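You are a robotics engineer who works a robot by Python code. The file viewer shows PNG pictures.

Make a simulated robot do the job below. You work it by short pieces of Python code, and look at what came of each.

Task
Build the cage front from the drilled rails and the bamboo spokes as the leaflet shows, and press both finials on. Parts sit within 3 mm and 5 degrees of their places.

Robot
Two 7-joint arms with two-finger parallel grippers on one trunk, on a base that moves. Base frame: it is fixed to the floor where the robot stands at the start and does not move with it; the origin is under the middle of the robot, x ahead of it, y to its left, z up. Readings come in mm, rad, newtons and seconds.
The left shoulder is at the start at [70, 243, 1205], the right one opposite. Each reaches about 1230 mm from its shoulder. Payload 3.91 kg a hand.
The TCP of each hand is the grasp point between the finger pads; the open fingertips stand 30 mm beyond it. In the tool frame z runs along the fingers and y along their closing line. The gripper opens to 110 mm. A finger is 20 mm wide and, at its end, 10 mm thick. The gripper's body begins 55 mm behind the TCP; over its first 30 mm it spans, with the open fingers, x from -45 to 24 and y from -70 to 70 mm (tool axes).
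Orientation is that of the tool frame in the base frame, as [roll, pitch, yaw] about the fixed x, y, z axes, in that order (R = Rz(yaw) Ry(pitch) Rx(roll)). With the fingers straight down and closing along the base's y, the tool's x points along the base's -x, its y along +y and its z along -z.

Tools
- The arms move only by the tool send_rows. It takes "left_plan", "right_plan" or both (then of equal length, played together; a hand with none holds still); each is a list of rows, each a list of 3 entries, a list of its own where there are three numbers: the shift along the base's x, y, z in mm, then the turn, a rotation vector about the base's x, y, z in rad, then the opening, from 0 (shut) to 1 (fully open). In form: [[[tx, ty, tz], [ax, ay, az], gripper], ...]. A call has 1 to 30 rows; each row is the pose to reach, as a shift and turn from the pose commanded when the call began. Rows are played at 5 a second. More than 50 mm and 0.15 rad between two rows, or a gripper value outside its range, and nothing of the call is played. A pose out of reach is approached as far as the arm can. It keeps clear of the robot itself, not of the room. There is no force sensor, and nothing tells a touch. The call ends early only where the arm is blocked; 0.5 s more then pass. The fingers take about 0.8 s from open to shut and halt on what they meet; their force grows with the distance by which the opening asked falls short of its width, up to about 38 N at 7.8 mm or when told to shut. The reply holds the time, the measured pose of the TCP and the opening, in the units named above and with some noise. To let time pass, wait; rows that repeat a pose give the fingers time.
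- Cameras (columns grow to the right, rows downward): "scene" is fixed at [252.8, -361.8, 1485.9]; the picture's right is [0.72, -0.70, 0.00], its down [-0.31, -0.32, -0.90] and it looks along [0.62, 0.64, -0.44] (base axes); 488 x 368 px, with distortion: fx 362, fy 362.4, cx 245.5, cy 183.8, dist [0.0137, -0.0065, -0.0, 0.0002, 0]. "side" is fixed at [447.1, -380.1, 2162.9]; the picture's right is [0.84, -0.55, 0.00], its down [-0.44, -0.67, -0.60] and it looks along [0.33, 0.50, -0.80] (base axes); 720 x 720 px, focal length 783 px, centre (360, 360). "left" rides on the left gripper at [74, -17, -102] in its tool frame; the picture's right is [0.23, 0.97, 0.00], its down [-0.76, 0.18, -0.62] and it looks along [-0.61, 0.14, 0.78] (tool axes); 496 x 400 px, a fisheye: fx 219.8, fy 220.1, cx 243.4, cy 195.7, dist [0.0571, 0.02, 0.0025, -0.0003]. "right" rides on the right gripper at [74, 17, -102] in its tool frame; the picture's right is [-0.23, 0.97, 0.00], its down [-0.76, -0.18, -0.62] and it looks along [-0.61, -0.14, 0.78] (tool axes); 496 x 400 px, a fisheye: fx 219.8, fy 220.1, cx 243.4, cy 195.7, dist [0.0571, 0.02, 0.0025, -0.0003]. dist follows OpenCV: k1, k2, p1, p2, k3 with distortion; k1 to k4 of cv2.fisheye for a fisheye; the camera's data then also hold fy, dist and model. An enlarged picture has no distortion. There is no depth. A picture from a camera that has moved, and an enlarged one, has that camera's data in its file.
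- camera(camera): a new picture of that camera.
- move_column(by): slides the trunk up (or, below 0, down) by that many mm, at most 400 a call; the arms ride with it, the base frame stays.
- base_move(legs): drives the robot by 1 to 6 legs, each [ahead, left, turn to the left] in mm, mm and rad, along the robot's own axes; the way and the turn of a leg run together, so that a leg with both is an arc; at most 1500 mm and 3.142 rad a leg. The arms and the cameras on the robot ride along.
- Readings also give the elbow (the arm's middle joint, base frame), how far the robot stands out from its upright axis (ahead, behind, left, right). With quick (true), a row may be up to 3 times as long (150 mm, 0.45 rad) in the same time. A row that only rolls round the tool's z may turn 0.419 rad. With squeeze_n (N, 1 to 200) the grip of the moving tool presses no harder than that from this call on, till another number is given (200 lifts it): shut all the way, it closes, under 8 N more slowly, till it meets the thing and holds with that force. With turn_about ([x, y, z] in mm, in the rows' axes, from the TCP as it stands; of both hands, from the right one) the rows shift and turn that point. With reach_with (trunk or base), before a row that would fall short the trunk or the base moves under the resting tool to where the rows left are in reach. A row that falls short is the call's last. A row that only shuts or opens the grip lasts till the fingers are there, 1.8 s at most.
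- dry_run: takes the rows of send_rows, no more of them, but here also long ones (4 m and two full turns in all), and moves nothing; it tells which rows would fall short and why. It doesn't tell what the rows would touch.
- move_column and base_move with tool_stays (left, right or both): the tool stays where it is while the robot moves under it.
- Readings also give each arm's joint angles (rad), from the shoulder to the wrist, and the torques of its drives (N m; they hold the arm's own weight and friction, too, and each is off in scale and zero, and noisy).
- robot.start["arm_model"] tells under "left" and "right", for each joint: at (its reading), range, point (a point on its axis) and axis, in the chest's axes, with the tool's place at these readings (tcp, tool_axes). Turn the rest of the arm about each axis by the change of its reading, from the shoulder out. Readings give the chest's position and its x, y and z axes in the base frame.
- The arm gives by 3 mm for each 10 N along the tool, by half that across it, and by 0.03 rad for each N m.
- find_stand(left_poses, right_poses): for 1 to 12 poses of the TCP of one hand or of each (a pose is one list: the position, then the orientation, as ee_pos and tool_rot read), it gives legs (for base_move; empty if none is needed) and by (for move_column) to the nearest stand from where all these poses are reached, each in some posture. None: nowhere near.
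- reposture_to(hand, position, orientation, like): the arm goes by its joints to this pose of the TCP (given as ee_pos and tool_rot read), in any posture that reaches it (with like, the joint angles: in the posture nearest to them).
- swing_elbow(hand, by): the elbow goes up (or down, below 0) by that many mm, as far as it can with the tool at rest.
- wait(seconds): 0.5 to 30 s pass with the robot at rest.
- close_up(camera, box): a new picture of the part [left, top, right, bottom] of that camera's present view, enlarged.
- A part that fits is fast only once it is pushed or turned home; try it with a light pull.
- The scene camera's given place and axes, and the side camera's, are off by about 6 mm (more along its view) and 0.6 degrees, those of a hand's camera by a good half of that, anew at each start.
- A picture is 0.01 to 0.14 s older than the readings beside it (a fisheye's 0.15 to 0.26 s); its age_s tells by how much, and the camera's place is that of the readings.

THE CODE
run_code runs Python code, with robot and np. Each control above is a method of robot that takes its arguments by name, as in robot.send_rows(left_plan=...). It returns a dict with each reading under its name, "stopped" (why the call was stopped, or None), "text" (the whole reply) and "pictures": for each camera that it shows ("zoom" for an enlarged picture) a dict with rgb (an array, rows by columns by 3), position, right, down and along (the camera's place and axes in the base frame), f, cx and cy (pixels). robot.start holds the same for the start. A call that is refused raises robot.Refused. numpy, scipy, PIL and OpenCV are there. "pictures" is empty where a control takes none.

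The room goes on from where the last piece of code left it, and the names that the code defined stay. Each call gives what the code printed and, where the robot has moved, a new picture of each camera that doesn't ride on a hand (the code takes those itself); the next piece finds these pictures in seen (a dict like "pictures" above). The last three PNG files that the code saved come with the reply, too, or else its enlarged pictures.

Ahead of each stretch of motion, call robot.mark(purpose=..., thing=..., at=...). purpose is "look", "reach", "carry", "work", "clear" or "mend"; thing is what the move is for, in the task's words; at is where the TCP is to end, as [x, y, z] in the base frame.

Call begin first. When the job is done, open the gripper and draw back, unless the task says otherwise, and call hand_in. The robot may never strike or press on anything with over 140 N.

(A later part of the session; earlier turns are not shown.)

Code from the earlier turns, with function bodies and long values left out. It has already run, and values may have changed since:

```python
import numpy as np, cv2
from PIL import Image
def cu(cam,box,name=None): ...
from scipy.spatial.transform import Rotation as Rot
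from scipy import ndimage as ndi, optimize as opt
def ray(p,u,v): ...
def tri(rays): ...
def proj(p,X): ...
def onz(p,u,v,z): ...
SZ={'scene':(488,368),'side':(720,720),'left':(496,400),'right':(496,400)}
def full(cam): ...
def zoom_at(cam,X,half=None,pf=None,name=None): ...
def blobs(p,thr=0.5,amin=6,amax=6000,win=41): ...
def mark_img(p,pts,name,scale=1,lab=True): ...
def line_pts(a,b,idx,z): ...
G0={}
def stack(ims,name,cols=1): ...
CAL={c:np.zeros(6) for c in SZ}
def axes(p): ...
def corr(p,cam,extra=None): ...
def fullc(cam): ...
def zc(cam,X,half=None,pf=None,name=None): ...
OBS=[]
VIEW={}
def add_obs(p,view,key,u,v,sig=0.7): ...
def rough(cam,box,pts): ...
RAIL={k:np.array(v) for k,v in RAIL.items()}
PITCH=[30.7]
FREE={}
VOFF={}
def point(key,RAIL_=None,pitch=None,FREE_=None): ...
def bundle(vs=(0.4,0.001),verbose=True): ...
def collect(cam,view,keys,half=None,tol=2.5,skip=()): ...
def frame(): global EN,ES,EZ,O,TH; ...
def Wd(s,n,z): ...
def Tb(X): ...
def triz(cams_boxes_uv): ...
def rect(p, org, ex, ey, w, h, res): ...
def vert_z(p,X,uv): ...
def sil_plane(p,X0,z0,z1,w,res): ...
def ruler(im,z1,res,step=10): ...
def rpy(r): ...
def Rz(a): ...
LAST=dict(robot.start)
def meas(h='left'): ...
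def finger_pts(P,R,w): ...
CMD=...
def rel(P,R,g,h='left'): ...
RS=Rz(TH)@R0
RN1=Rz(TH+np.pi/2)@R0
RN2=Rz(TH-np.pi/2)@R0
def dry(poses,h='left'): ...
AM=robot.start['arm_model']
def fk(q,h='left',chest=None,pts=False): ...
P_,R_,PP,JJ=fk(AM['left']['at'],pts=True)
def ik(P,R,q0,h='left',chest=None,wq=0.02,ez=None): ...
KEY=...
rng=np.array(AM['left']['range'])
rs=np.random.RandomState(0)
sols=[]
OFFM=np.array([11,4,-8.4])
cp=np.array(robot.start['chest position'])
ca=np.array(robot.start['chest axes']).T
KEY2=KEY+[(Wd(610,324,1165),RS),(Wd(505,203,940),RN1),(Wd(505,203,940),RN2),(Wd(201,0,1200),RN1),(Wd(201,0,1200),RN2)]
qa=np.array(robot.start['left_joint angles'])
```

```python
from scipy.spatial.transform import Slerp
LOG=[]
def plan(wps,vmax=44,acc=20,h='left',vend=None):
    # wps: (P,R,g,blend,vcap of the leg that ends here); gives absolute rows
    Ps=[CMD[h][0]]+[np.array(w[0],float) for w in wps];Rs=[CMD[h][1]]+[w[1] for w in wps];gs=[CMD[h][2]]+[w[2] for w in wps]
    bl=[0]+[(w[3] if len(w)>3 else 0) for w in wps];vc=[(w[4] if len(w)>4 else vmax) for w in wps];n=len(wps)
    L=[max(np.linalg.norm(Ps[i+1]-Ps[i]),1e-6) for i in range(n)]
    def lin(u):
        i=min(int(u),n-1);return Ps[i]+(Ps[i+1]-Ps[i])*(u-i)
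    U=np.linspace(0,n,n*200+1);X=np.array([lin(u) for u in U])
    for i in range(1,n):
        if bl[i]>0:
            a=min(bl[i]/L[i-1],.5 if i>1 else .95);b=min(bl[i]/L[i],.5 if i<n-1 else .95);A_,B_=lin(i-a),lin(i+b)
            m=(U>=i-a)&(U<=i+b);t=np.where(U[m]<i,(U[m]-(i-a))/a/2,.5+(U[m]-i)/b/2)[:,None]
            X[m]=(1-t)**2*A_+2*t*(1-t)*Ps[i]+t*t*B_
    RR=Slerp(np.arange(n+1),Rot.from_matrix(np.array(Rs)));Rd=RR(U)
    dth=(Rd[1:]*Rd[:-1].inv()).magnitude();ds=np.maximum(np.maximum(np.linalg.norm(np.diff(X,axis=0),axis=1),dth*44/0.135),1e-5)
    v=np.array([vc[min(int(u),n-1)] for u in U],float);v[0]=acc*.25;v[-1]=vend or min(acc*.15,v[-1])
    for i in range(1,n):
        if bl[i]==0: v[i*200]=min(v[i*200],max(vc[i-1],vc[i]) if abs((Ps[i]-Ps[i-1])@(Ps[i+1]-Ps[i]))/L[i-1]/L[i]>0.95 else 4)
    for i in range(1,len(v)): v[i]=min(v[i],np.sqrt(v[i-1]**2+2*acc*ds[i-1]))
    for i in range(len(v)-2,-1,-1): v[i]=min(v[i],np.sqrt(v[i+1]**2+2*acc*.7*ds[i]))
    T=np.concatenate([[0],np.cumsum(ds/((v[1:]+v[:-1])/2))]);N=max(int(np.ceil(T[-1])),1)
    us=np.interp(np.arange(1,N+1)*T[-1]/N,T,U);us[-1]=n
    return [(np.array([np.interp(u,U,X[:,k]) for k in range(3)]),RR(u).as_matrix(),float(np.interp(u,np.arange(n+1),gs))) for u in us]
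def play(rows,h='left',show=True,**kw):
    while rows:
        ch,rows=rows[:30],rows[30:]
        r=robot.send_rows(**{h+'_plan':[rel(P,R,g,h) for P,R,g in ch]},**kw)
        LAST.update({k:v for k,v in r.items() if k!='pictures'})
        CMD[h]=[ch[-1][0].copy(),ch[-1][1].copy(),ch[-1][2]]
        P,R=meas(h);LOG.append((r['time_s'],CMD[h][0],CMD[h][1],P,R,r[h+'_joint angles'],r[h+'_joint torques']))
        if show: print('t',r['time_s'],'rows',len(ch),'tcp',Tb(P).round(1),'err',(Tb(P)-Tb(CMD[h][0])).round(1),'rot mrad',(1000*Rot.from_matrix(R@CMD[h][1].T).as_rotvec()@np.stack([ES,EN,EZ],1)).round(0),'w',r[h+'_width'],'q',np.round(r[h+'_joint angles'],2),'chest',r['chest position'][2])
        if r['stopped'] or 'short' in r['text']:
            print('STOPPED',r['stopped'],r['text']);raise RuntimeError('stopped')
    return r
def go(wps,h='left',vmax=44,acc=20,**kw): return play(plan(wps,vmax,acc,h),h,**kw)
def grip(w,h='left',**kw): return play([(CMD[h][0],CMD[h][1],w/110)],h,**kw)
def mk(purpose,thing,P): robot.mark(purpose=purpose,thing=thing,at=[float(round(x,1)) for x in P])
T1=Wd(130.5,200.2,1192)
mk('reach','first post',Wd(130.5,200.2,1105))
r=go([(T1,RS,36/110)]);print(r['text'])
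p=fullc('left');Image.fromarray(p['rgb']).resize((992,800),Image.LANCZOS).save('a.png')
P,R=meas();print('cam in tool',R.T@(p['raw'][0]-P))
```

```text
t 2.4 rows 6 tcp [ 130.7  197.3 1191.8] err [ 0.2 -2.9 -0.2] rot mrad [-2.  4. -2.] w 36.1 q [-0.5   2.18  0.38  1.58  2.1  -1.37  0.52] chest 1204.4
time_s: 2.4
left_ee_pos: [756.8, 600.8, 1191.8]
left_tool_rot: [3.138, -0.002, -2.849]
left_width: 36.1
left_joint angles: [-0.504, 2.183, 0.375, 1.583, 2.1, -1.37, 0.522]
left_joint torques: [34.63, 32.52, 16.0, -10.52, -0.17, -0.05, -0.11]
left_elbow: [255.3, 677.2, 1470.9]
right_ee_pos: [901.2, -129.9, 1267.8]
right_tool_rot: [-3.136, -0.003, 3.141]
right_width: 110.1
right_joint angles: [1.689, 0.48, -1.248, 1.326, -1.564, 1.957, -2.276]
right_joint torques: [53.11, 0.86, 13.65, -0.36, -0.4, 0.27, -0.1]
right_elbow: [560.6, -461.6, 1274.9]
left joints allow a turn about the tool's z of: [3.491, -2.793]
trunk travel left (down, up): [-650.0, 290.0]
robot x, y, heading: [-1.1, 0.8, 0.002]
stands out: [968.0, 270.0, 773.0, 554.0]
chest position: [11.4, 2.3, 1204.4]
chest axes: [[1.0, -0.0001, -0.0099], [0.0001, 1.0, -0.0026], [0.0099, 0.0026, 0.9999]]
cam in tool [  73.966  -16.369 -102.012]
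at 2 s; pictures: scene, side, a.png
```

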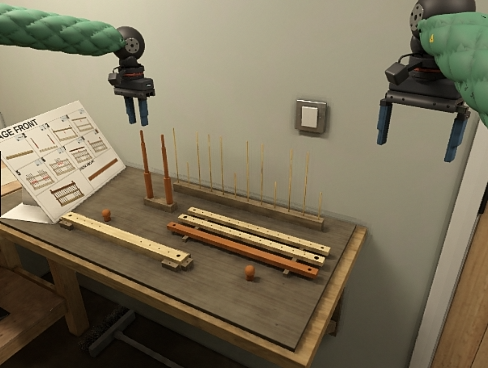

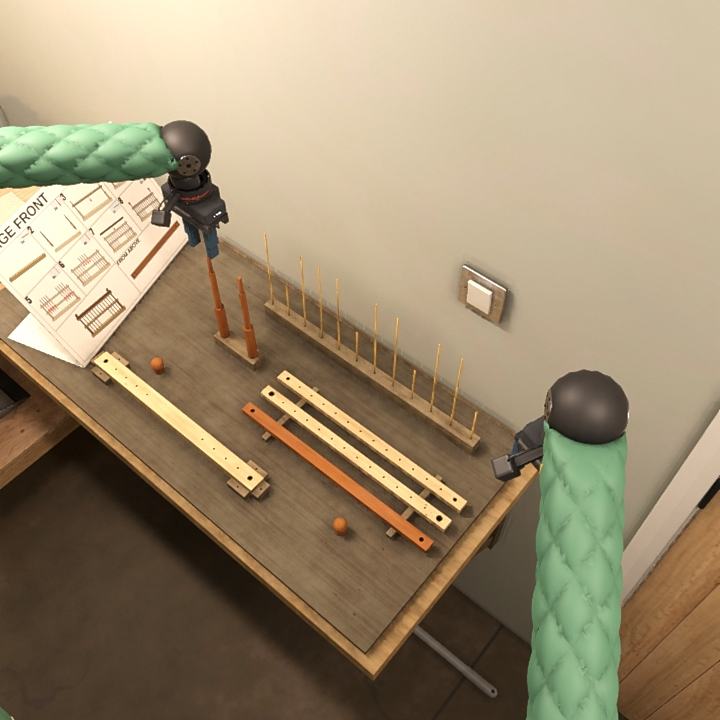

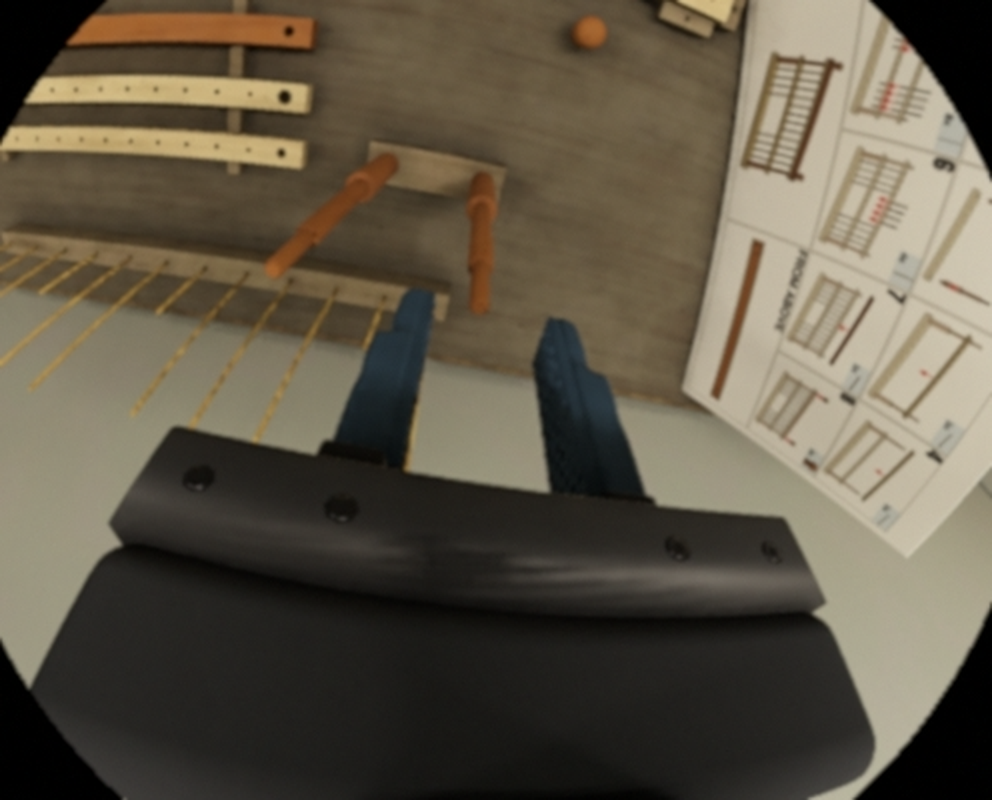

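```python
def samp(p,X):
    uv=proj(p,X)-.5
    im=cv2.remap(p['rgb'].astype('f4'),uv[...,0].astype('f4'),uv[...,1].astype('f4'),cv2.INTER_LINEAR,borderMode=cv2.BORDER_CONSTANT,borderValue=(np.nan,)*3)
    return im
def rod_cut(p,C,d,r,search=3,ln=5,res=0.05):
    # centre of a rod of radius r near C with direction d: returns (point on the seen centre line, normal e, edge strength, radius)
    v=C-p['position'];dist=np.linalg.norm(v);v/=dist;e=np.cross(v,d);e/=np.linalg.norm(e)
    w=r+search+1.5;a=np.arange(-w,w,res);t=np.linspace(-ln/2,ln/2,21)
    im=samp(p,C+a[None,:,None]*e+t[:,None,None]*d)
    if np.isnan(im).any(): return None
    pr=im.mean(0);mmpx=((C-p['position'])@p['along'])/p['f']
    lg=np.log(pr+12)
    ft=np.stack([lg[:,0]-lg[:,2],lg[:,0]-lg[:,1],0.5*lg.mean(1)],1)
    g=ndi.gaussian_filter1d(ft,max(mmpx*.7,0.1)/res,axis=0,order=1)/res
    gl=ndi.gaussian_filter1d(pr,max(mmpx*.7,0.1)/res,axis=0,order=1)/res
    G=np.linalg.norm(g,axis=1);GL=np.linalg.norm(gl,axis=1);k=int(round(r/res));m=int(0.3/res)
    Gm=ndi.maximum_filter1d(G,2*m+1);c=np.arange(k+m+1,len(a)-k-m-1);c=c[np.abs(a[c])<=search]
    sc=np.sqrt(Gm[c-k]*Gm[c+k])+0.3*np.sqrt(G[c-k]*G[c+k]);i=c[sc.argmax()]
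    m=int(0.45/res);il=i-k-m+GL[i-k-m:i-k+m+1].argmax();ir=i+k-m+GL[i+k-m:i+k+m+1].argmax()
    off=(a[il]+a[ir])/2
    return C+off*e,e,float(min(G[il],G[ir])),(a[ir]-a[il])/2,off
def fit_line(cuts,z0,tilt_prior=None):
    # x,y at z0 and slopes; cuts: (X,e,weight)
    A_=[];b=[]
    for X,e,w in cuts:
        dz=X[2]-z0;A_.append(w*np.array([e[0],e[1],e[0]*dz,e[1]*dz]));b.append(w*(e[0]*X[0]+e[1]*X[1]))
    if tilt_prior is not None:
        (tx,ty),wt=tilt_prior;A_+=[[0,0,wt,0],[0,0,0,wt]];b+=[wt*tx,wt*ty]
    A_=np.array(A_);b=np.array(b);wr=np.ones(len(b))
    for it in range(8):
        x=np.linalg.lstsq(A_*wr[:,None],b*wr,rcond=None)[0];rs_=A_@x-b;wr=1/np.sqrt(1+(rs_/0.2)**2)
    d=np.array([x[2],x[3],1]);return np.array([x[0],x[1],z0]),d/np.linalg.norm(d),rs_
def pics_along(cam,pts,pf=None,half=None):
    pf=pf or fullc(cam);out=[];W,H=SZ[cam]
    for X in pts:
        ok=None
        for p in out[::-1]:
            if p is None: continue
            u,v=proj(p,X);h,w=p['rgb'].shape[:2];m=min(14*p['f']/((X-p['position'])@p['along']),w/3)
            if m<u<w-m and m<v<h-m: ok=p;break
        if ok is None:
            u,v=proj(pf,X)
            if 2<u<W-2 and 2<v<H-2: ok=zc(cam,X,half,pf)
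        out.append(ok)
    return out
def rod_fit(C,d,secs,cams=('scene','side','left'),search=3,iters=2,verbose=True,tilt_w=None,minG=0.08,PICS=None,voff=None):
    # secs: list of (t along d from C, radius)
    PICS=PICS if PICS is not None else {}
    for cam in cams:
        if cam not in PICS:
            PICS[cam]=pics_along(cam,[C+d*t for t,r in secs])
            if voff is not None and cam=='left': PICS[cam]=[None if p is None else recorr(p,voff) for p in PICS[cam]]
    d0=d
    for it in range(iters):
        cuts=[];info=[]
        for cam in cams:
            for (t,r),p in zip(secs,PICS[cam]):
                c=None if p is None else rod_cut(p,C+d*t,d,r,search if it==0 else 0.8)
                if c is not None and c[2]>minG and abs(c[3]-r)<0.4: cuts.append((c[0],c[1],1.));info.append((cam,t,c[3],c[2]))
        C,d,rs_=fit_line(cuts,C[2],None if tilt_w is None else ((d0[0]/d0[2],d0[1]/d0[2]),tilt_w))
    if verbose:
        for cam in cams: print(' ',cam,[(int(i[1]),round(float(x),2),round(float(i[2]),2)) for i,x in zip(info,rs_) if i[0]==cam])
    return C,d
def recorr(p,extra):
    q=dict(p);o,M=p['raw'];c=CAL[p['cam']]+extra
    q['position']=o+M@c[:3];q['right'],q['down'],q['along']=(M@Rot.from_rotvec(c[3:]).as_matrix()).T;return q
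def tv(d): return np.array([d@ES,d@EN])/d[2]*1000
print(len(collect('left','left1',[k for k in G0 if k[0]!='B'],skip=[('M',12),('U',8)],tol=4)))
s=bundle();frame()
POSTS=[(-190,10),(-150,10),(-110,10),(-70,6),(-40,6),(-15,6),(10,4),(25,4)]
POSTS=[(-170,10),(-145,10),(-120,10),(-75,6),(-45,6),(-15,6),(12,4),(28,4)]
for s0 in (130.5,210.3):
    C,d=rod_fit(Wd(s0,200.3,1109),EZ,POSTS);print(Tb(C),tv(d))
P,R=meas();fp=[P+R@np.array([x,sy*(36.1/2+t),30]) for sy in(-1,1) for x in(-10,10) for t in(0,10)]
ims=[]
for cam,h in [('scene',16),('side',28),('left',55)]:
    p=zc(cam,P+R@[0,0,25],h);ims.append(mark_img(p,[proj(p,X) for X in fp],None,720/p['rgb'].shape[1],False))
stack(ims,'a.png',2)
```

```text
16
scene [-0.08   0.278 10.544] [-0.088  0.192  0.392]
side [-1.589  0.2   -5.448] [ 0.022 -0.027 -0.402]
left [-0.642  0.993 -0.176] [-0.175  0.072 -0.002]
right [-0.269 -0.264  1.237] [-0.034 -0.125  0.018]
B [531.701 668.148 922.888] -73.19894025629611
M [768.964 422.626 921.575] -73.19247283191292
U [813.505 436.351 921.799] -73.1988019370073
C [719.84  407.226 923.062] -73.18222772162044
pitch 30.918466113096123
scene0 38 rms 0.08 max 0.16 ('U', 10) 
side0 38 rms 0.03 max 0.05 ('B', 2) 
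left0 30 rms 0.10 max 0.31 ('U', 6) (array([-0.11,  0.04, -0.15]), array([-0.  , -0.03,  0.01]))
right0 25 rms 0.14 max 0.28 ('M', 10) (array([-0.01, -0.01,  0.02]), array([-0.  , -0.01,  0.  ]))
left1 16 rms 0.17 max 0.33 ('M', 5) (array([ 0.08, -0.01,  0.14]), array([-0.01,  0.03, -0.01]))
  scene [(-170, -0.06, 9.88), (-145, -0.07, 9.88), (-120, -0.03, 9.93), (-75, 0.08, 5.95), (-45, 0.04, 5.93), (-15, 0.05, 5.95), (12, 0.02, 3.92), (28, -0.01, 3.95)]
  side [(-170, 0.06, 9.78), (-145, -0.01, 9.78), (-120, -0.02, 9.78), (-75, 0.03, 5.9), (-45, 0.02, 5.9), (-15, 0.0, 5.9), (12, -0.06, 3.9), (28, -0.04, 3.92)]
  left [(-170, -0.03, 9.98), (-145, -0.01, 10.0), (-120, -0.0, 10.0), (-75, 0.25, 6.15), (-45, 0.02, 5.93), (-15, -0.0, 5.95), (12, -0.03, 3.97), (28, -0.05, 3.95)]
[ 131.36   198.675 1109.   ] [ 0.475 -4.846]
  scene [(-170, 0.02, 9.93), (-145, -0.01, 9.85), (-120, -0.0, 9.85), (-75, 0.07, 5.93), (-45, 0.07, 5.93), (-15, 0.1, 5.95), (12, 0.05, 3.95), (28, 0.05, 3.95)]
  side [(-170, 0.01, 9.83), (-145, -0.03, 9.83), (-120, -0.01, 9.9), (-75, -0.08, 5.88), (-45, -0.05, 5.9), (-15, -0.07, 5.88), (12, -0.07, 3.92), (28, -0.06, 3.92)]
  left [(-170, 0.02, 9.95), (-145, -0.01, 10.38), (-120, -0.02, 9.98), (-75, -0.01, 5.95), (-45, -0.02, 5.95), (-15, -0.01, 5.98), (12, 0.01, 3.95), (28, -0.02, 3.97)]
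[ 211.235  198.572 1109.   ] [ 1.415 -4.373]
at 2 s; pictures: a.png
```

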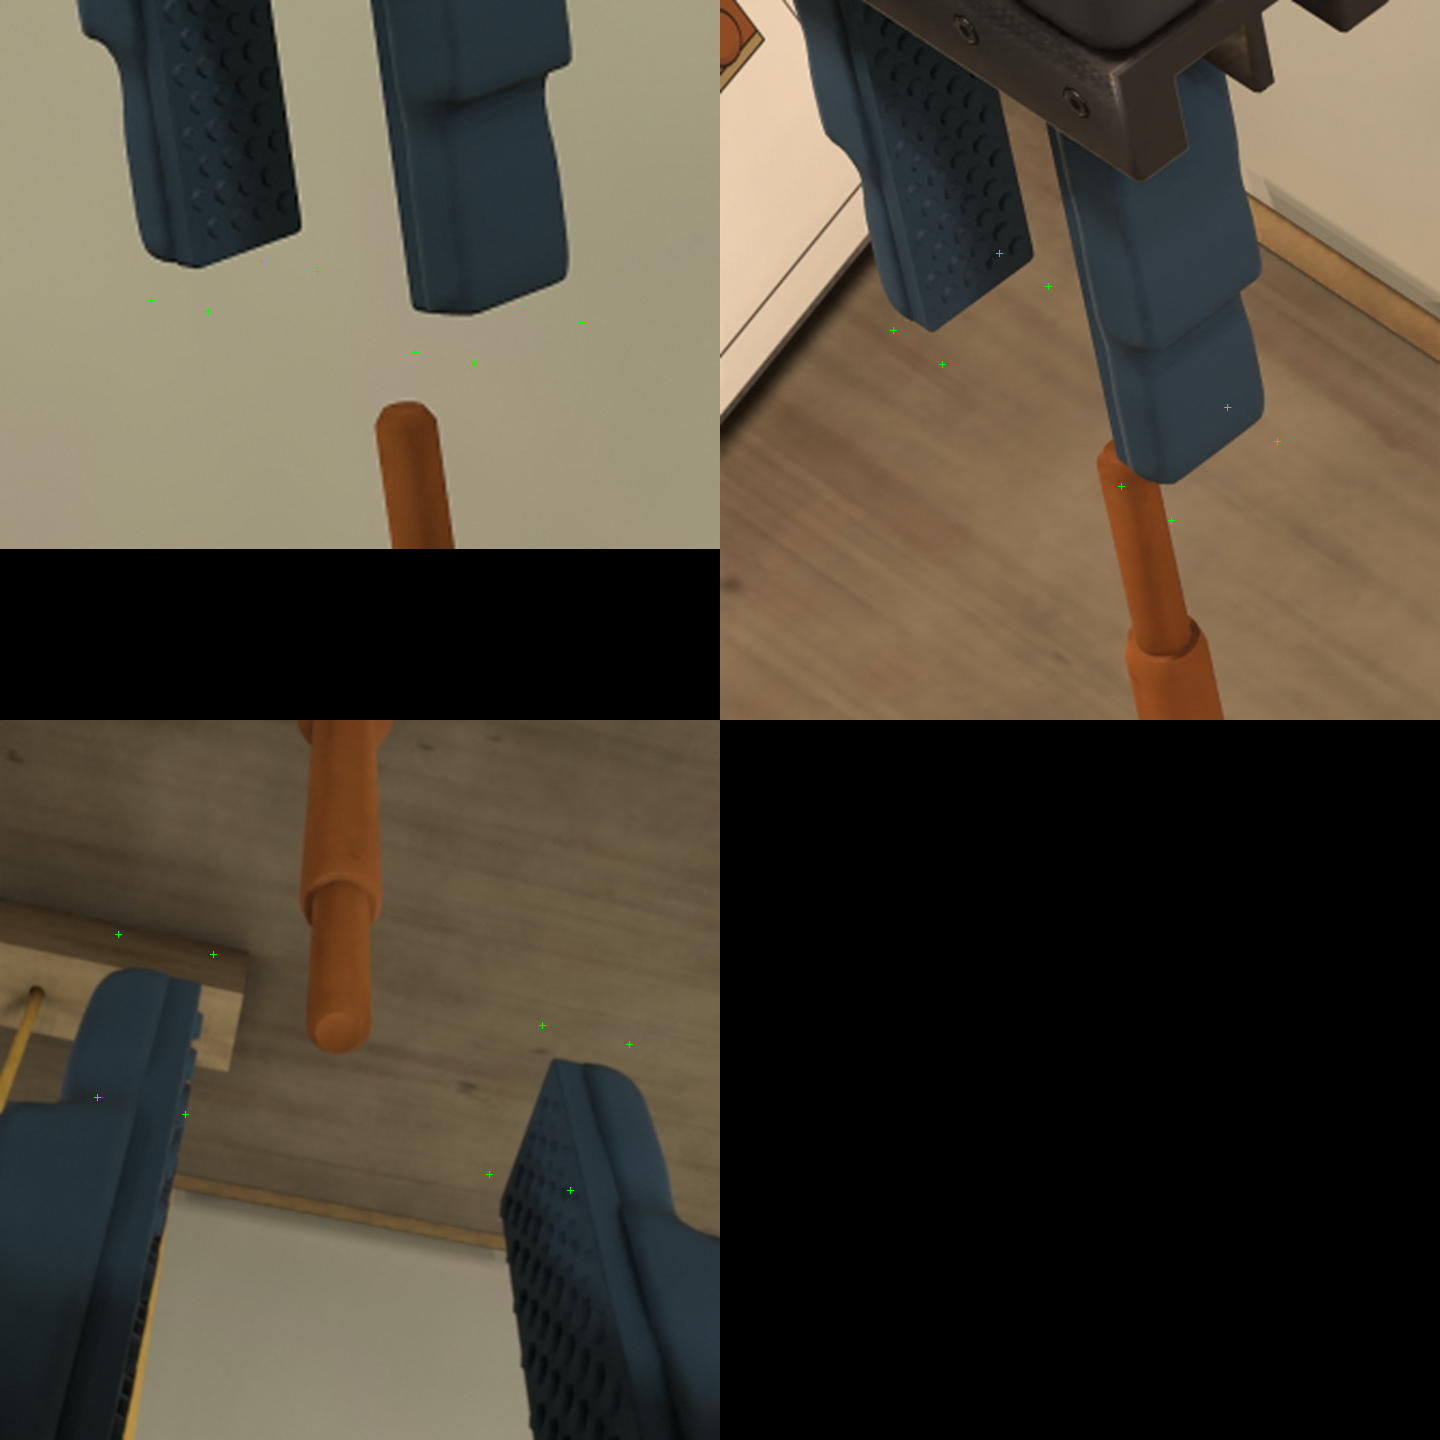

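```python
LOBS=[];VL={'p1':Wd(131.4,199,0)[:2],'p2':Wd(211.2,199,0)[:2]}
def add_lobs(cam,view,name,secs,z0=1109):
    C=np.array([*VL[name],z0]);d=np.array([*(-0.0045*EN[:2]),1])
    for (t,r),p in zip(secs,pics_along(cam,[C+d*t for t,r in secs])):
        c=None if p is None else rod_cut(p,C+d*t,d,r,1.5)
        if c is None or abs(c[3]-r)>0.22: continue
        u,v=proj(p,c[0]);dd=np.array([(u-p['cx'])/p['f'],(v-p['cy'])/p['f'],1]);LOBS.append((view,name,dd/np.linalg.norm(dd)))
for cam,view in [('scene','scene0'),('side','side0'),('left','left1')]:
    for nme in VL: add_lobs(cam,view,nme,[s_ for s_ in POSTS if not(cam=='left' and s_[0] in(-75,-145))])
print(len(LOBS))
def bundle(vs=(0.5,0.002),verbose=True):
    cams=list(SZ);rails=list(RAIL);free=list(FREE);hv=[v for v in VIEW if VIEW[v][0] in('left','right') and any(o[0]==v for o in OBS)];vl=list(VL)
    x0=np.concatenate([CAL[c] for c in cams]+[RAIL[r] for r in rails]+[PITCH]+[FREE[k] for k in free]+[VOFF.get(v,np.zeros(6)) for v in hv]+[VL[k] for k in vl])
    byv={}
    for o in OBS: byv.setdefault(o[0],[]).append(o)
    keys=list({o[1] for o in OBS})
    pre={v:([o[1] for o in L],np.array([o[2] for o in L]),np.array([o[3] for o in L])) for v,L in byv.items()}
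    def unpack(x):
        i=0;C={};R={};F={};V={};Ln={}
        for c in cams: C[c]=x[i:i+6];i+=6
        for r in rails: R[r]=x[i:i+4];i+=4
        pt=x[i];i+=1
        for k in free: F[k]=x[i:i+3];i+=3
        for v in hv: V[v]=x[i:i+6];i+=6
        for k in vl: Ln[k]=x[i:i+2];i+=2
        return C,R,pt,F,V,Ln
    def res(x,detail=False):
        C,R,pt,F,V,Ln=unpack(x);P={k:point(k,R,pt,F) for k in keys};out=[];det={};pose={}
        for v,(ks,D,sg) in pre.items():
            cam,o,M=VIEW[v];c=C[cam]+V.get(v,0);o=o+M@c[:3];M=M@Rot.from_rotvec(c[3:]).as_matrix();pose[v]=(o,M)
            Y=(np.array([P[k] for k in ks])-o)@M
            n=np.linalg.norm(Y,axis=1,keepdims=True);e=Y/n-D
            out.append((e/sg[:,None]).ravel());det[v]=(ks,np.linalg.norm(e,axis=1)*n[:,0])
        le=[]
        for v,k,dd in LOBS:
            o,M=pose[v];w=M@dd;le.append(((Ln[k][0]-o[0])*w[1]-(Ln[k][1]-o[1])*w[0])/np.hypot(w[0],w[1]))
        out.append(np.array(le)/0.1);det['lines']=([o[:2] for o in LOBS],np.abs(le))
        out.append([(R['M'][2]-R['U'][2])/0.05])
        for c in cams:
            s=(np.array([4,4,8,.007,.007,.007]) if c in('scene','side') else np.array([2,2,3,.004,.004,.004]))
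            out.append(C[c]/s)
        for v in hv: out.append(V[v]/np.array([vs[0]]*3+[vs[1]]*3))
        return det if detail else np.concatenate(out)
    s=opt.least_squares(res,x0,loss='soft_l1',f_scale=2.5,x_scale='jac')
    C,R,pt,F,V,Ln=unpack(s.x);CAL.update(C);RAIL.update(R);PITCH[0]=pt;FREE.update(F);VOFF.update(V);VL.update(Ln);frame()
    if verbose:
        for c in cams: print(c,CAL[c][:3],np.degrees(CAL[c][3:]))
        for r in rails: print(r,RAIL[r][:3],np.degrees(RAIL[r][3]),Tb(RAIL[r][:3]))
        print('pitch',pt,{k:Tb([*v,0]) for k,v in VL.items()})
        for v,(ks,e) in res(s.x,True).items(): print(v,len(ks),'rms %.2f max %.2f'%(np.sqrt((e**2).mean()),e.max()),ks[int(e.argmax())],(V[v][:3].round(2),np.degrees(V[v][3:]).round(2)) if v in V else '')
    return s
pp=[zc(cam,P+R@[0,0,25],h) for cam,h in [('scene',16),('side',28),('left',55)]]
s=bundle()
pp=[recorr(q,VOFF['left1'] if q['cam']=='left' else np.zeros(6)) for q in pp]
k0=488/720;k2=496/720
for nme,a,b,c in [('L inner near',(198,267),(932-720,331),(555,1059-720)),('L inner far',(301,231),(1034-720,258),(500,1203-720)),('R inner near',(413,309),None,(200,983-720))]:
    rr=[ray(pp[0],a[0]*k0,a[1]*k0),ray(pp[2],c[0]*k2,c[1]*k2)]+([ray(pp[1],*b)] if b else [])
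    X,e=tri(rr);print(nme,R.T@(X-P),np.round(e,2))
```

```text
42
scene [ 0.291 -0.962 10.396] [-0.225  0.137  0.47 ]
side [-0.341 -1.05  -4.504] [-0.091 -0.113 -0.332]
left [-0.93   0.91  -0.039] [ 0.097  0.067 -0.013]
right [-0.542 -1.064  0.769] [ 0.046 -0.161 -0.018]
B [530.239 667.057 923.179] -73.20489165273997 [  0.      0.    923.179]
M [767.249 421.734 921.421] -73.20233803954493 [303.343 156.014 921.421]
U [811.775 435.489 921.427] -73.20710636724665 [303.04  202.616 921.427]
C [718.166 406.347 923.056] -73.19054824705627 [303.891 104.578 923.056]
pitch 30.892734243411187 {'p1': array([130.895, 199.324,   0.   ]), 'p2': array([210.588, 199.365,   0.   ])}
scene0 38 rms 0.09 max 0.17 ('U', 10) 
side0 38 rms 0.03 max 0.05 ('B', 2) 
left0 30 rms 0.12 max 0.38 ('C', 13) (array([-0.13,  0.11, -0.36]), array([-0.03, -0.07, -0.01]))
right0 25 rms 0.14 max 0.28 ('M', 10) (array([-0.03, -0.07,  0.02]), array([ 0.01, -0.04, -0.  ]))
left1 16 rms 0.14 max 0.24 ('M', 5) (array([ 0.07, -0.05,  0.36]), array([0.05, 0.09, 0.01]))
lines 42 rms 0.04 max 0.11 ('scene0', 'p2') 
L inner near [10.456 18.862 24.904] [0.11 0.48 0.47]
L inner far [-8.372 18.643 24.897] [0.34 0.62 0.39]
R inner near [ 10.391 -18.748  24.752] [0.37 0.37]
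at 2 s; pictures: 184_zoom.png, 186_zoom.png, 188_zoom.png
```

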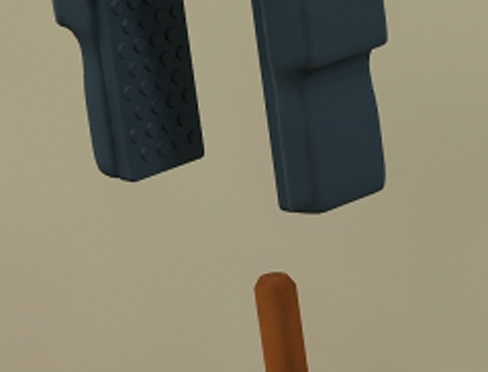

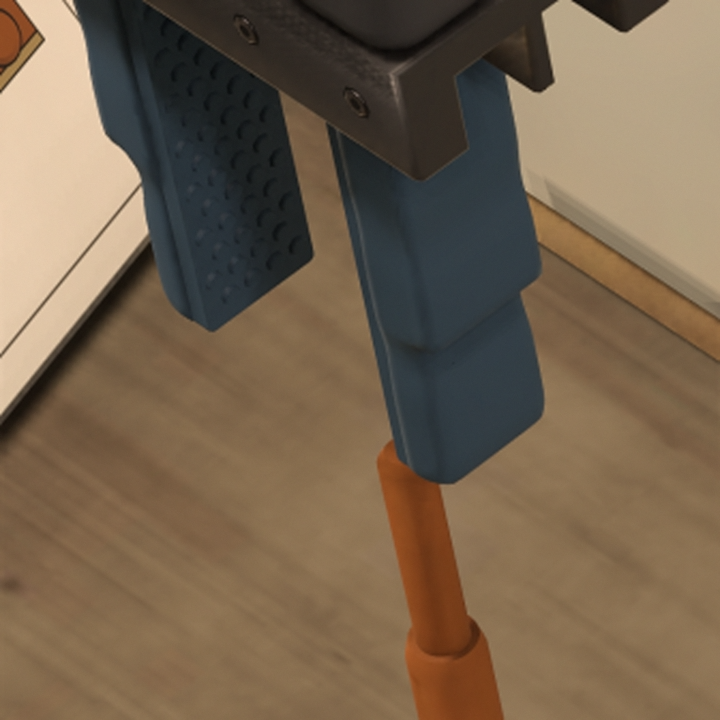

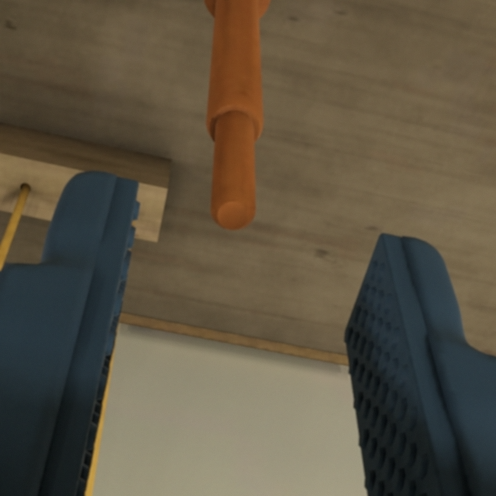

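```python
BIAS=np.zeros(3)   # command minus true finger centre
P,R=meas();BIAS=CMD['left'][0]-(P+R@[1.0,0,0]);print(BIAS@ES,BIAS@EN,BIAS[2])
G1=np.array([*VL['p1'],1103])
r=go([(G1+BIAS,RS,30/110)],vmax=30,acc=14)
P,R=meas();print(Tb(P+R@[1,0,0]),Tb(G1))
p=zc('left',P+R@[0,0,25],50,name='a.png');p=zc('scene',P+R@[0,0,10],20,name='b.png')
```

```text
-0.22646930095732176 3.891115173320343 0.198000001333412
t 4.1 rows 6 tcp [ 130.6  200.  1104.3] err [-0.  -3.2  1.1] rot mrad [-8.  3. -3.] w 30.9 q [-0.6   2.16  0.36  1.62  2.05 -1.25  0.55] chest 1204.4
[ 130.632  199.048 1104.308] [ 130.895  199.324 1103.   ]
at 4 s; pictures: scene, side, a.png, b.png
```

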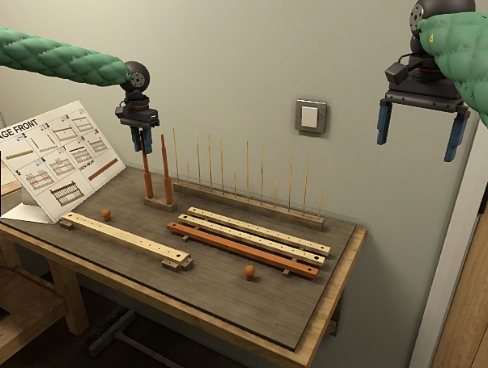

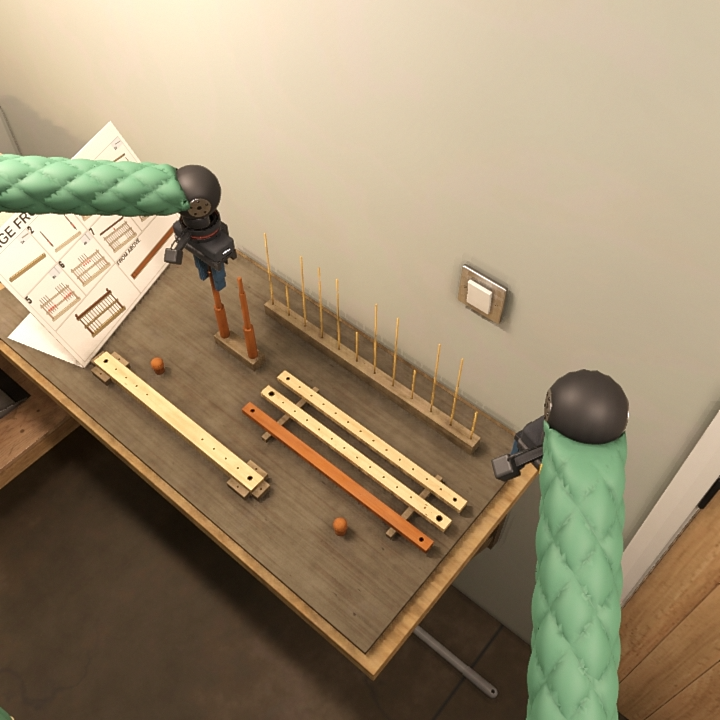

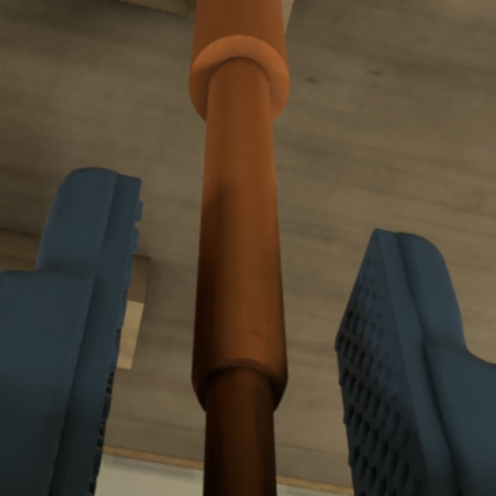

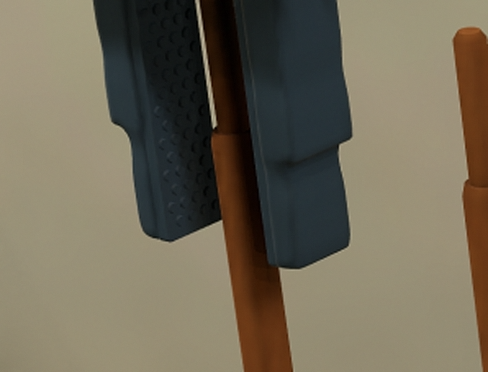

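```python
r=grip(0)
assert 7<r['left_width']<14
H0=point(('B',0));mk('carry','first post',H0+[0,0,183])
r=go([(CMD['left'][0]+[0,0,52],RS,0,14,22),(H0+[0,0,228]+BIAS,RS,0,12),(H0+[0,0,213]+BIAS,RS,0,0,12)])
P,R=meas()
def show(X,name='a.png',cams=('scene','side','left'),halfs=None,pts=(),size=600):
    ims=[];ps=[]
    for cam in cams:
        p=zc(cam,X,(halfs or {}).get(cam,{'scene':20,'side':24,'left':30,'right':20}[cam]));ps.append(p)
        ims.append(mark_img(p,[proj(p,Y) for Y in pts],None,size/p['rgb'].shape[1],False))
    stack(ims,name,len(ims) if len(ims)<4 else 2);return ps
ps=show(H0+[0,0,15],pts=[H0])
```

```text
t 4.9 rows 1 tcp [ 131.   200.9 1104.5] err [ 0.3 -2.3  1.3] rot mrad [ 1.  5. -2.] w 10.6 q [-0.6   2.16  0.36  1.62  2.05 -1.25  0.55] chest 1204.4
t 8.5 rows 11 tcp [   0.4    1.7 1140.4] err [ 0.6 -2.2  4. ] rot mrad [-5. -4.  1.] w 10.6 q [ 0.41  1.93 -0.41  1.99  1.88 -1.46  0.55] chest 1203.3
at 8 s; pictures: scene, side, a.png
```

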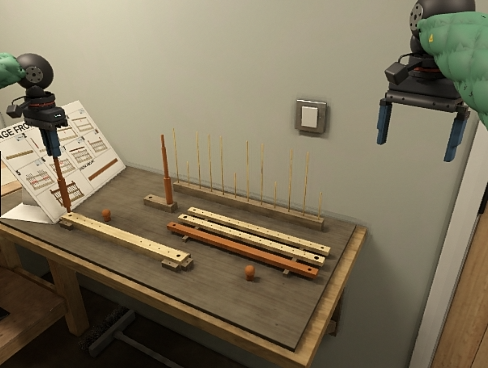

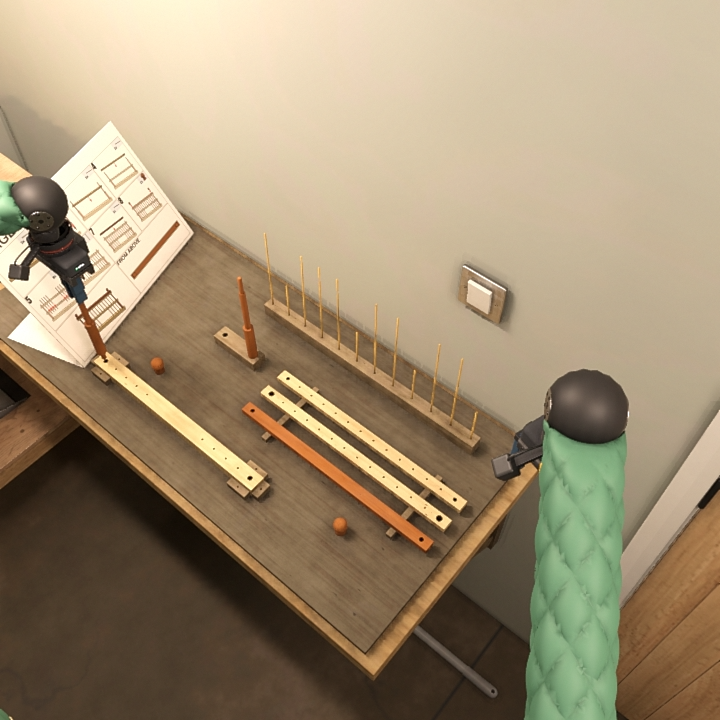

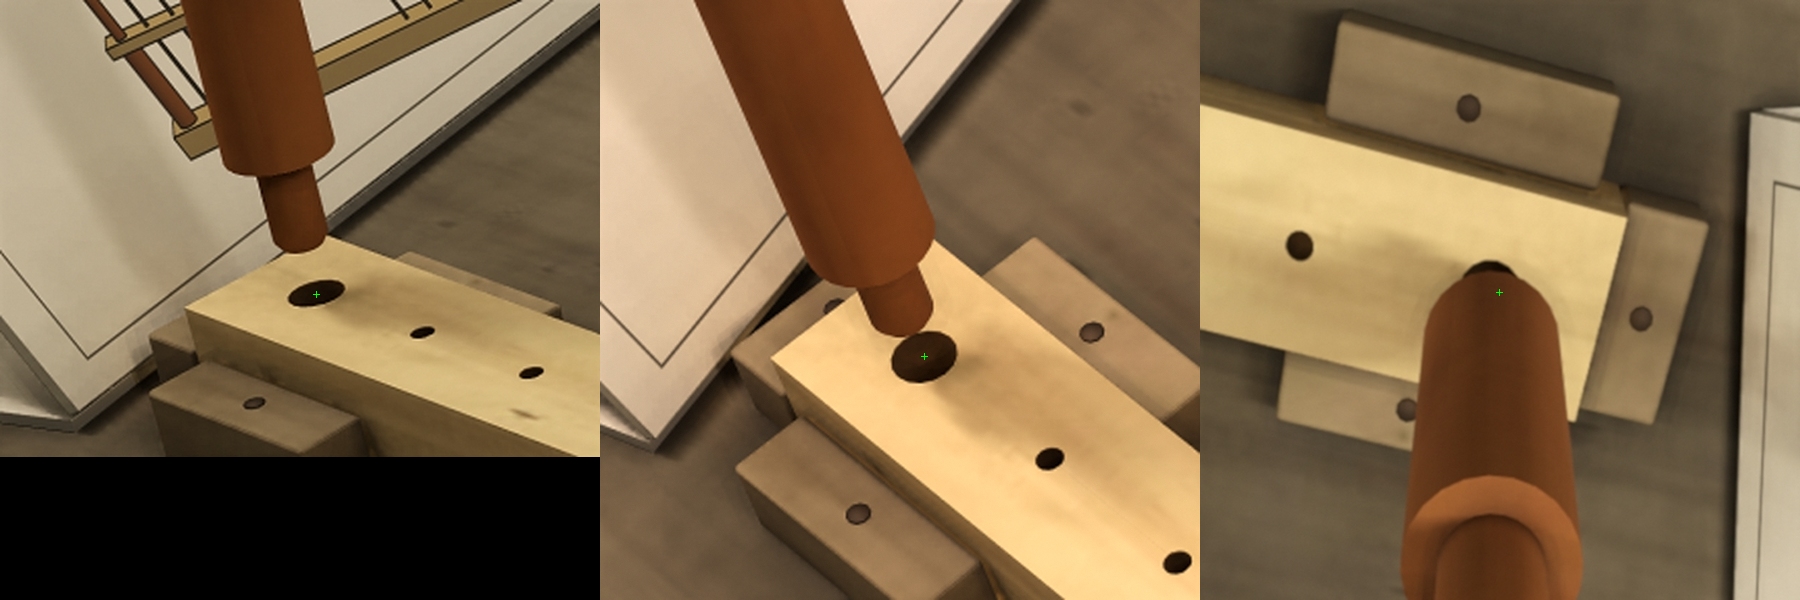

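```python
NV=[2]
def register(keys,tol=4,keep=True,half=None,verbose=True):
    view='left%d'%NV[0];NV[0]+=1;n0=len(OBS)
    collect('left',view,keys,half=half,tol=tol,skip=[('M',12),('U',8),('M2',12),('U2',8)])
    L=OBS[n0:]
    if not keep: del OBS[n0:]
    if not L: print('no holes seen');return np.zeros(6)
    cam,o,M=VIEW[view];Pk=np.array([point(q[1]) for q in L]);D=np.array([q[2] for q in L])
    def f(x,raw=False):
        c=CAL['left']+x;Y=((Pk-o)@M-c[:3])@Rot.from_rotvec(c[3:]).as_matrix();n=np.linalg.norm(Y,axis=1,keepdims=True);e=(Y/n-D)*n
        return np.linalg.norm(e,axis=1) if raw else np.concatenate([(e/0.1).ravel(),x/np.array([.7]*3+[.003]*3)])
    x=opt.least_squares(f,np.zeros(6),loss='soft_l1',f_scale=2,x_scale=[1,1,1,.003,.003,.003]).x;e=f(x,True)
    if keep:
        OBS[n0:]=[q for q,ee in zip(L,e) if ee<0.45];VOFF[view]=x
    if verbose: print(view,len(L),'res',e.round(2),'off',x[:3].round(2),(x[3:]*1000).round(1))
    return x
BK=[k for k in G0 if k[0]=='B']
vo=register(BK[1:]+[('C',0),('M',0),('U',0),('M',1),('U',1),('M',2),('U',2)])
POSTH=[(-196,5),(-175,10),(-150,10),(-120,10),(-85,6),(-65,6),(-45,6)]
C,d=rod_fit(np.array([*(P+R@[1,0,0])[:2],P[2]+5]),EZ,POSTH,voff=vo)
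def at_z(C,d,z): return C+d*(z-C[2])/d[2]
print(Tb(C),tv(d),'at hole',Tb(at_z(C,d,H0[2])),'tcp',Tb(P))
p=zc('scene',H0+[0,0,25],20);Image.fromarray(ruler(sil_plane(p,at_z(C,d,940),915,975,32,0.1),975,.1,5)).save('a.png')
```

```text
left2 16 res [0.03 0.01 0.02 0.01 0.02 0.04 0.02 0.03 0.01 0.05 0.08 0.03 0.03 0.1  0.02 0.12] off [ 1.41  0.18 -1.39] [-0.2  0.7 -1.7]
  scene [(-196, -0.07, 4.97), (-175, -0.17, 9.88), (-150, -0.07, 9.93), (-120, -0.18, 9.93), (-85, -0.1, 5.95), (-65, -0.1, 5.95), (-45, -0.2, 6.0)]
  side [(-175, 0.2, 9.9), (-150, 0.23, 9.83), (-120, 0.2, 9.8), (-85, 0.1, 5.85), (-65, 0.1, 5.85), (-45, 0.05, 5.95)]
  left [(-175, -0.0, 10.1), (-150, 0.07, 10.18), (-120, 0.02, 10.13), (-85, 0.04, 6.05), (-65, 0.01, 6.03)]
[  -0.531    0.322 1145.4  ] [-1.245  1.361] at hole [ -0.254   0.02  923.179] tcp [   0.372    1.727 1140.4  ]
at 8 s; pictures: a.png
```

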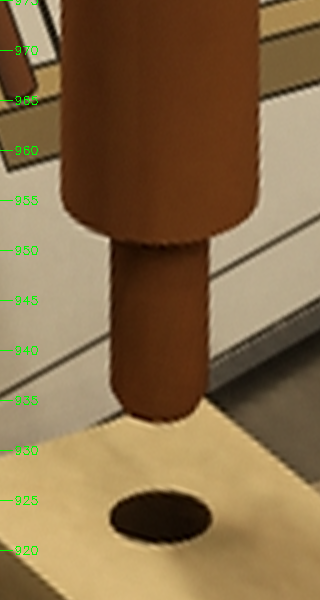

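```python
def cmdP(): return CMD['left'][0].copy()
def cmdR(): return CMD['left'][1].copy()
mk('work','first post',H0+[0,0,183])
r=go([(cmdP()+0.25*ES+[0,0,-19],cmdR(),0,0,6)]);print(r['left_joint torques'],LOG[-2][6])
p=zc('scene',H0+[0,0,25],20);Image.fromarray(ruler(sil_plane(p,H0.copy(),915,975,32,0.1),975,.1,5)).save('a.png')
```

```text
t 9.7 rows 4 tcp [   1.2    1.8 1126.7] err [ 1.2 -2.1  9.3] rot mrad [1. 4. 0.] w 10.6 q [ 0.41  1.92 -0.43  1.99  1.86 -1.44  0.56] chest 1204.1
[6.63, 33.3, 11.16, -4.81, -0.28, 0.19, -0.14] [14.91, 41.24, 16.47, -7.62, -0.27, -0.04, -0.37]
at 10 s; pictures: scene, side, a.png
```

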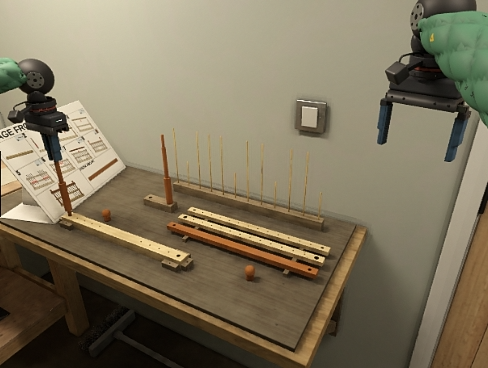

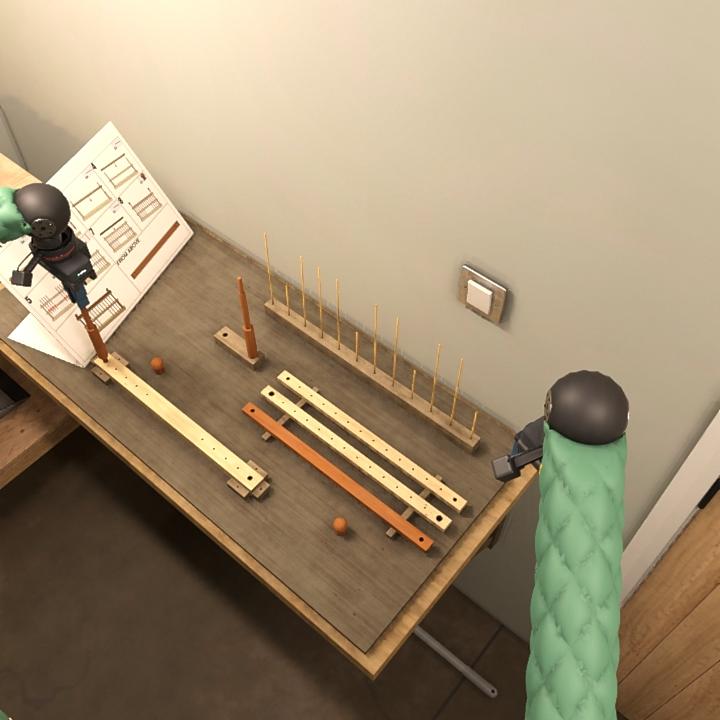

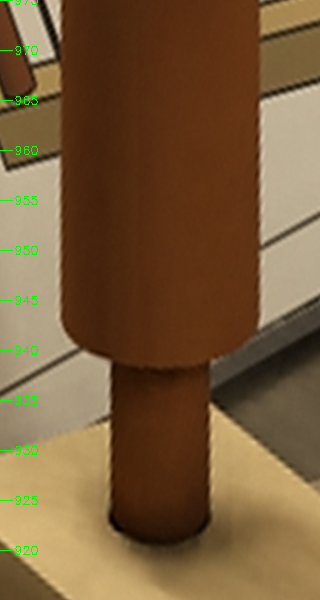

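```python
P,R=meas()
vo=register(BK[1:]+[('C',0),('M',0),('U',0),('M',1),('U',1),('M',2),('U',2)])
C,d=rod_fit(np.array([*(P+R@[1,0,0])[:2],P[2]+5]),EZ,POSTH,voff=vo)
print(Tb(C),tv(d),'at hole',Tb(at_z(C,d,H0[2])),'tcp',Tb(P))
ps=show(H0+[0,0,5],cams=('scene','side'),halfs={'scene':10,'side':14},size=800)
def wrench(tq,tq0,q):
    _,_,pp,jj=fk(q,pts=True);Pt=fk(q)[0]
    J=np.array([np.concatenate([np.cross(a,(Pt-p_)/1000),a]) for a,p_ in zip(jj,pp)])
    w=np.linalg.lstsq(J,-(np.array(tq)-np.array(tq0)),rcond=None)[0];B=np.stack([ES,EN,EZ],1)
    return w[:3]@B,w[3:]@B
print(wrench(LOG[-1][6],LOG[-2][6],LOG[-1][5]))
```

```text
left3 14 res [0.03 0.02 0.05 0.01 0.18 0.12 0.03 0.04 0.05 0.02 0.04 0.03 0.01 0.09] off [-0.37  1.32 -0.42] [ 3.8 -1.6 -3.1]
  scene [(-196, -0.02, 4.9), (-175, -0.07, 9.9), (-150, -0.01, 9.95), (-120, -0.13, 9.88), (-85, -0.02, 5.93), (-65, -0.01, 5.88), (-45, -0.01, 5.88)]
  side [(-196, 0.03, 4.9), (-175, 0.3, 10.18), (-150, 0.01, 9.83), (-120, -0.01, 9.85), (-85, -0.0, 5.85), (-65, 0.05, 5.85), (-45, 0.03, 5.83)]
  left [(-175, 0.01, 9.95), (-150, 0.02, 9.95), (-120, 0.03, 10.0), (-85, -0.79, 6.03), (-65, 0.04, 5.95)]
[   1.667   -0.792 1131.7  ] [-0.398  1.168] at hole [  1.75   -1.036 923.179] tcp [   1.225    1.783 1126.7  ]
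(array([-10.073, -13.374,  13.873]), array([ 2.407, -2.069, -0.317]))
at 10 s; pictures: a.png
```

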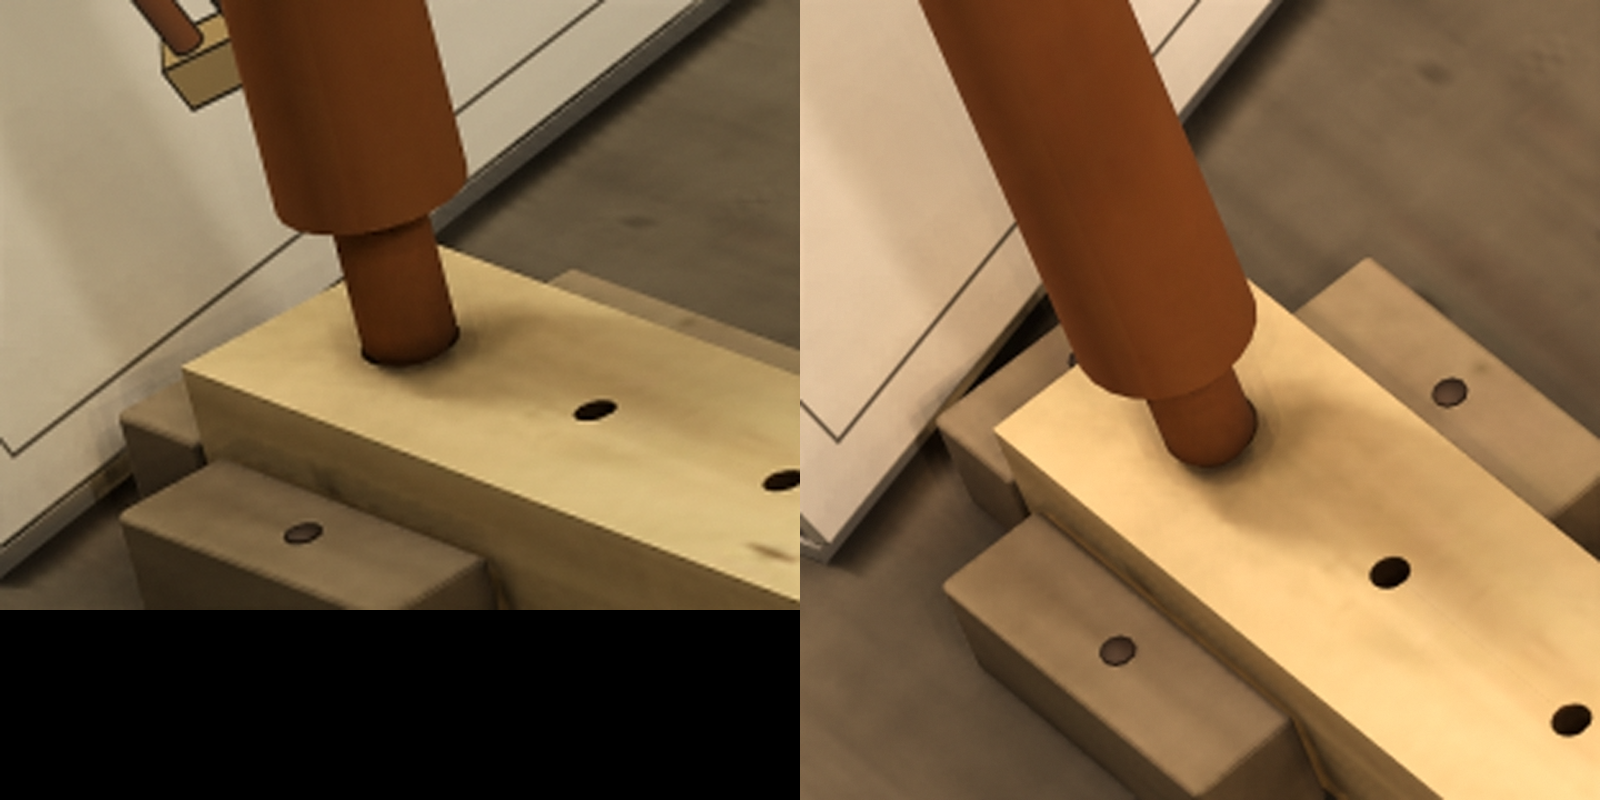

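```python
p=recorr(zc('left',H0+[0,0,15],30),vo);print(p['age_s'])
im=mark_img(p,[proj(p,point(k)) for k in BK[:3]],None,1.6,False)
p2=zc('side',point(('B',2)),30);im2=mark_img(p2,[proj(p2,point(k)) for k in BK[:5]],None,1.1,False)
stack([im,im2],'a.png',2)
for L in LOG: print(L[0],(Tb(L[3])-Tb(L[1])).round(1),np.round(L[5],3))
```

```text
0.26
2.4 [ 0.2 -2.9 -0.2] [-0.504  2.183  0.375  1.583  2.1   -1.37   0.522]
4.1 [-0.  -3.2  1.1] [-0.6    2.161  0.36   1.62   2.053 -1.255  0.545]
4.9 [ 0.3 -2.3  1.3] [-0.599  2.161  0.36   1.621  2.047 -1.25   0.548]
8.5 [ 0.6 -2.2  4. ] [ 0.414  1.93  -0.414  1.986  1.878 -1.457  0.55 ]
9.7 [ 1.2 -2.1  9.3] [ 0.408  1.923 -0.433  1.993  1.859 -1.435  0.555]
at 10 s; pictures: a.png
```

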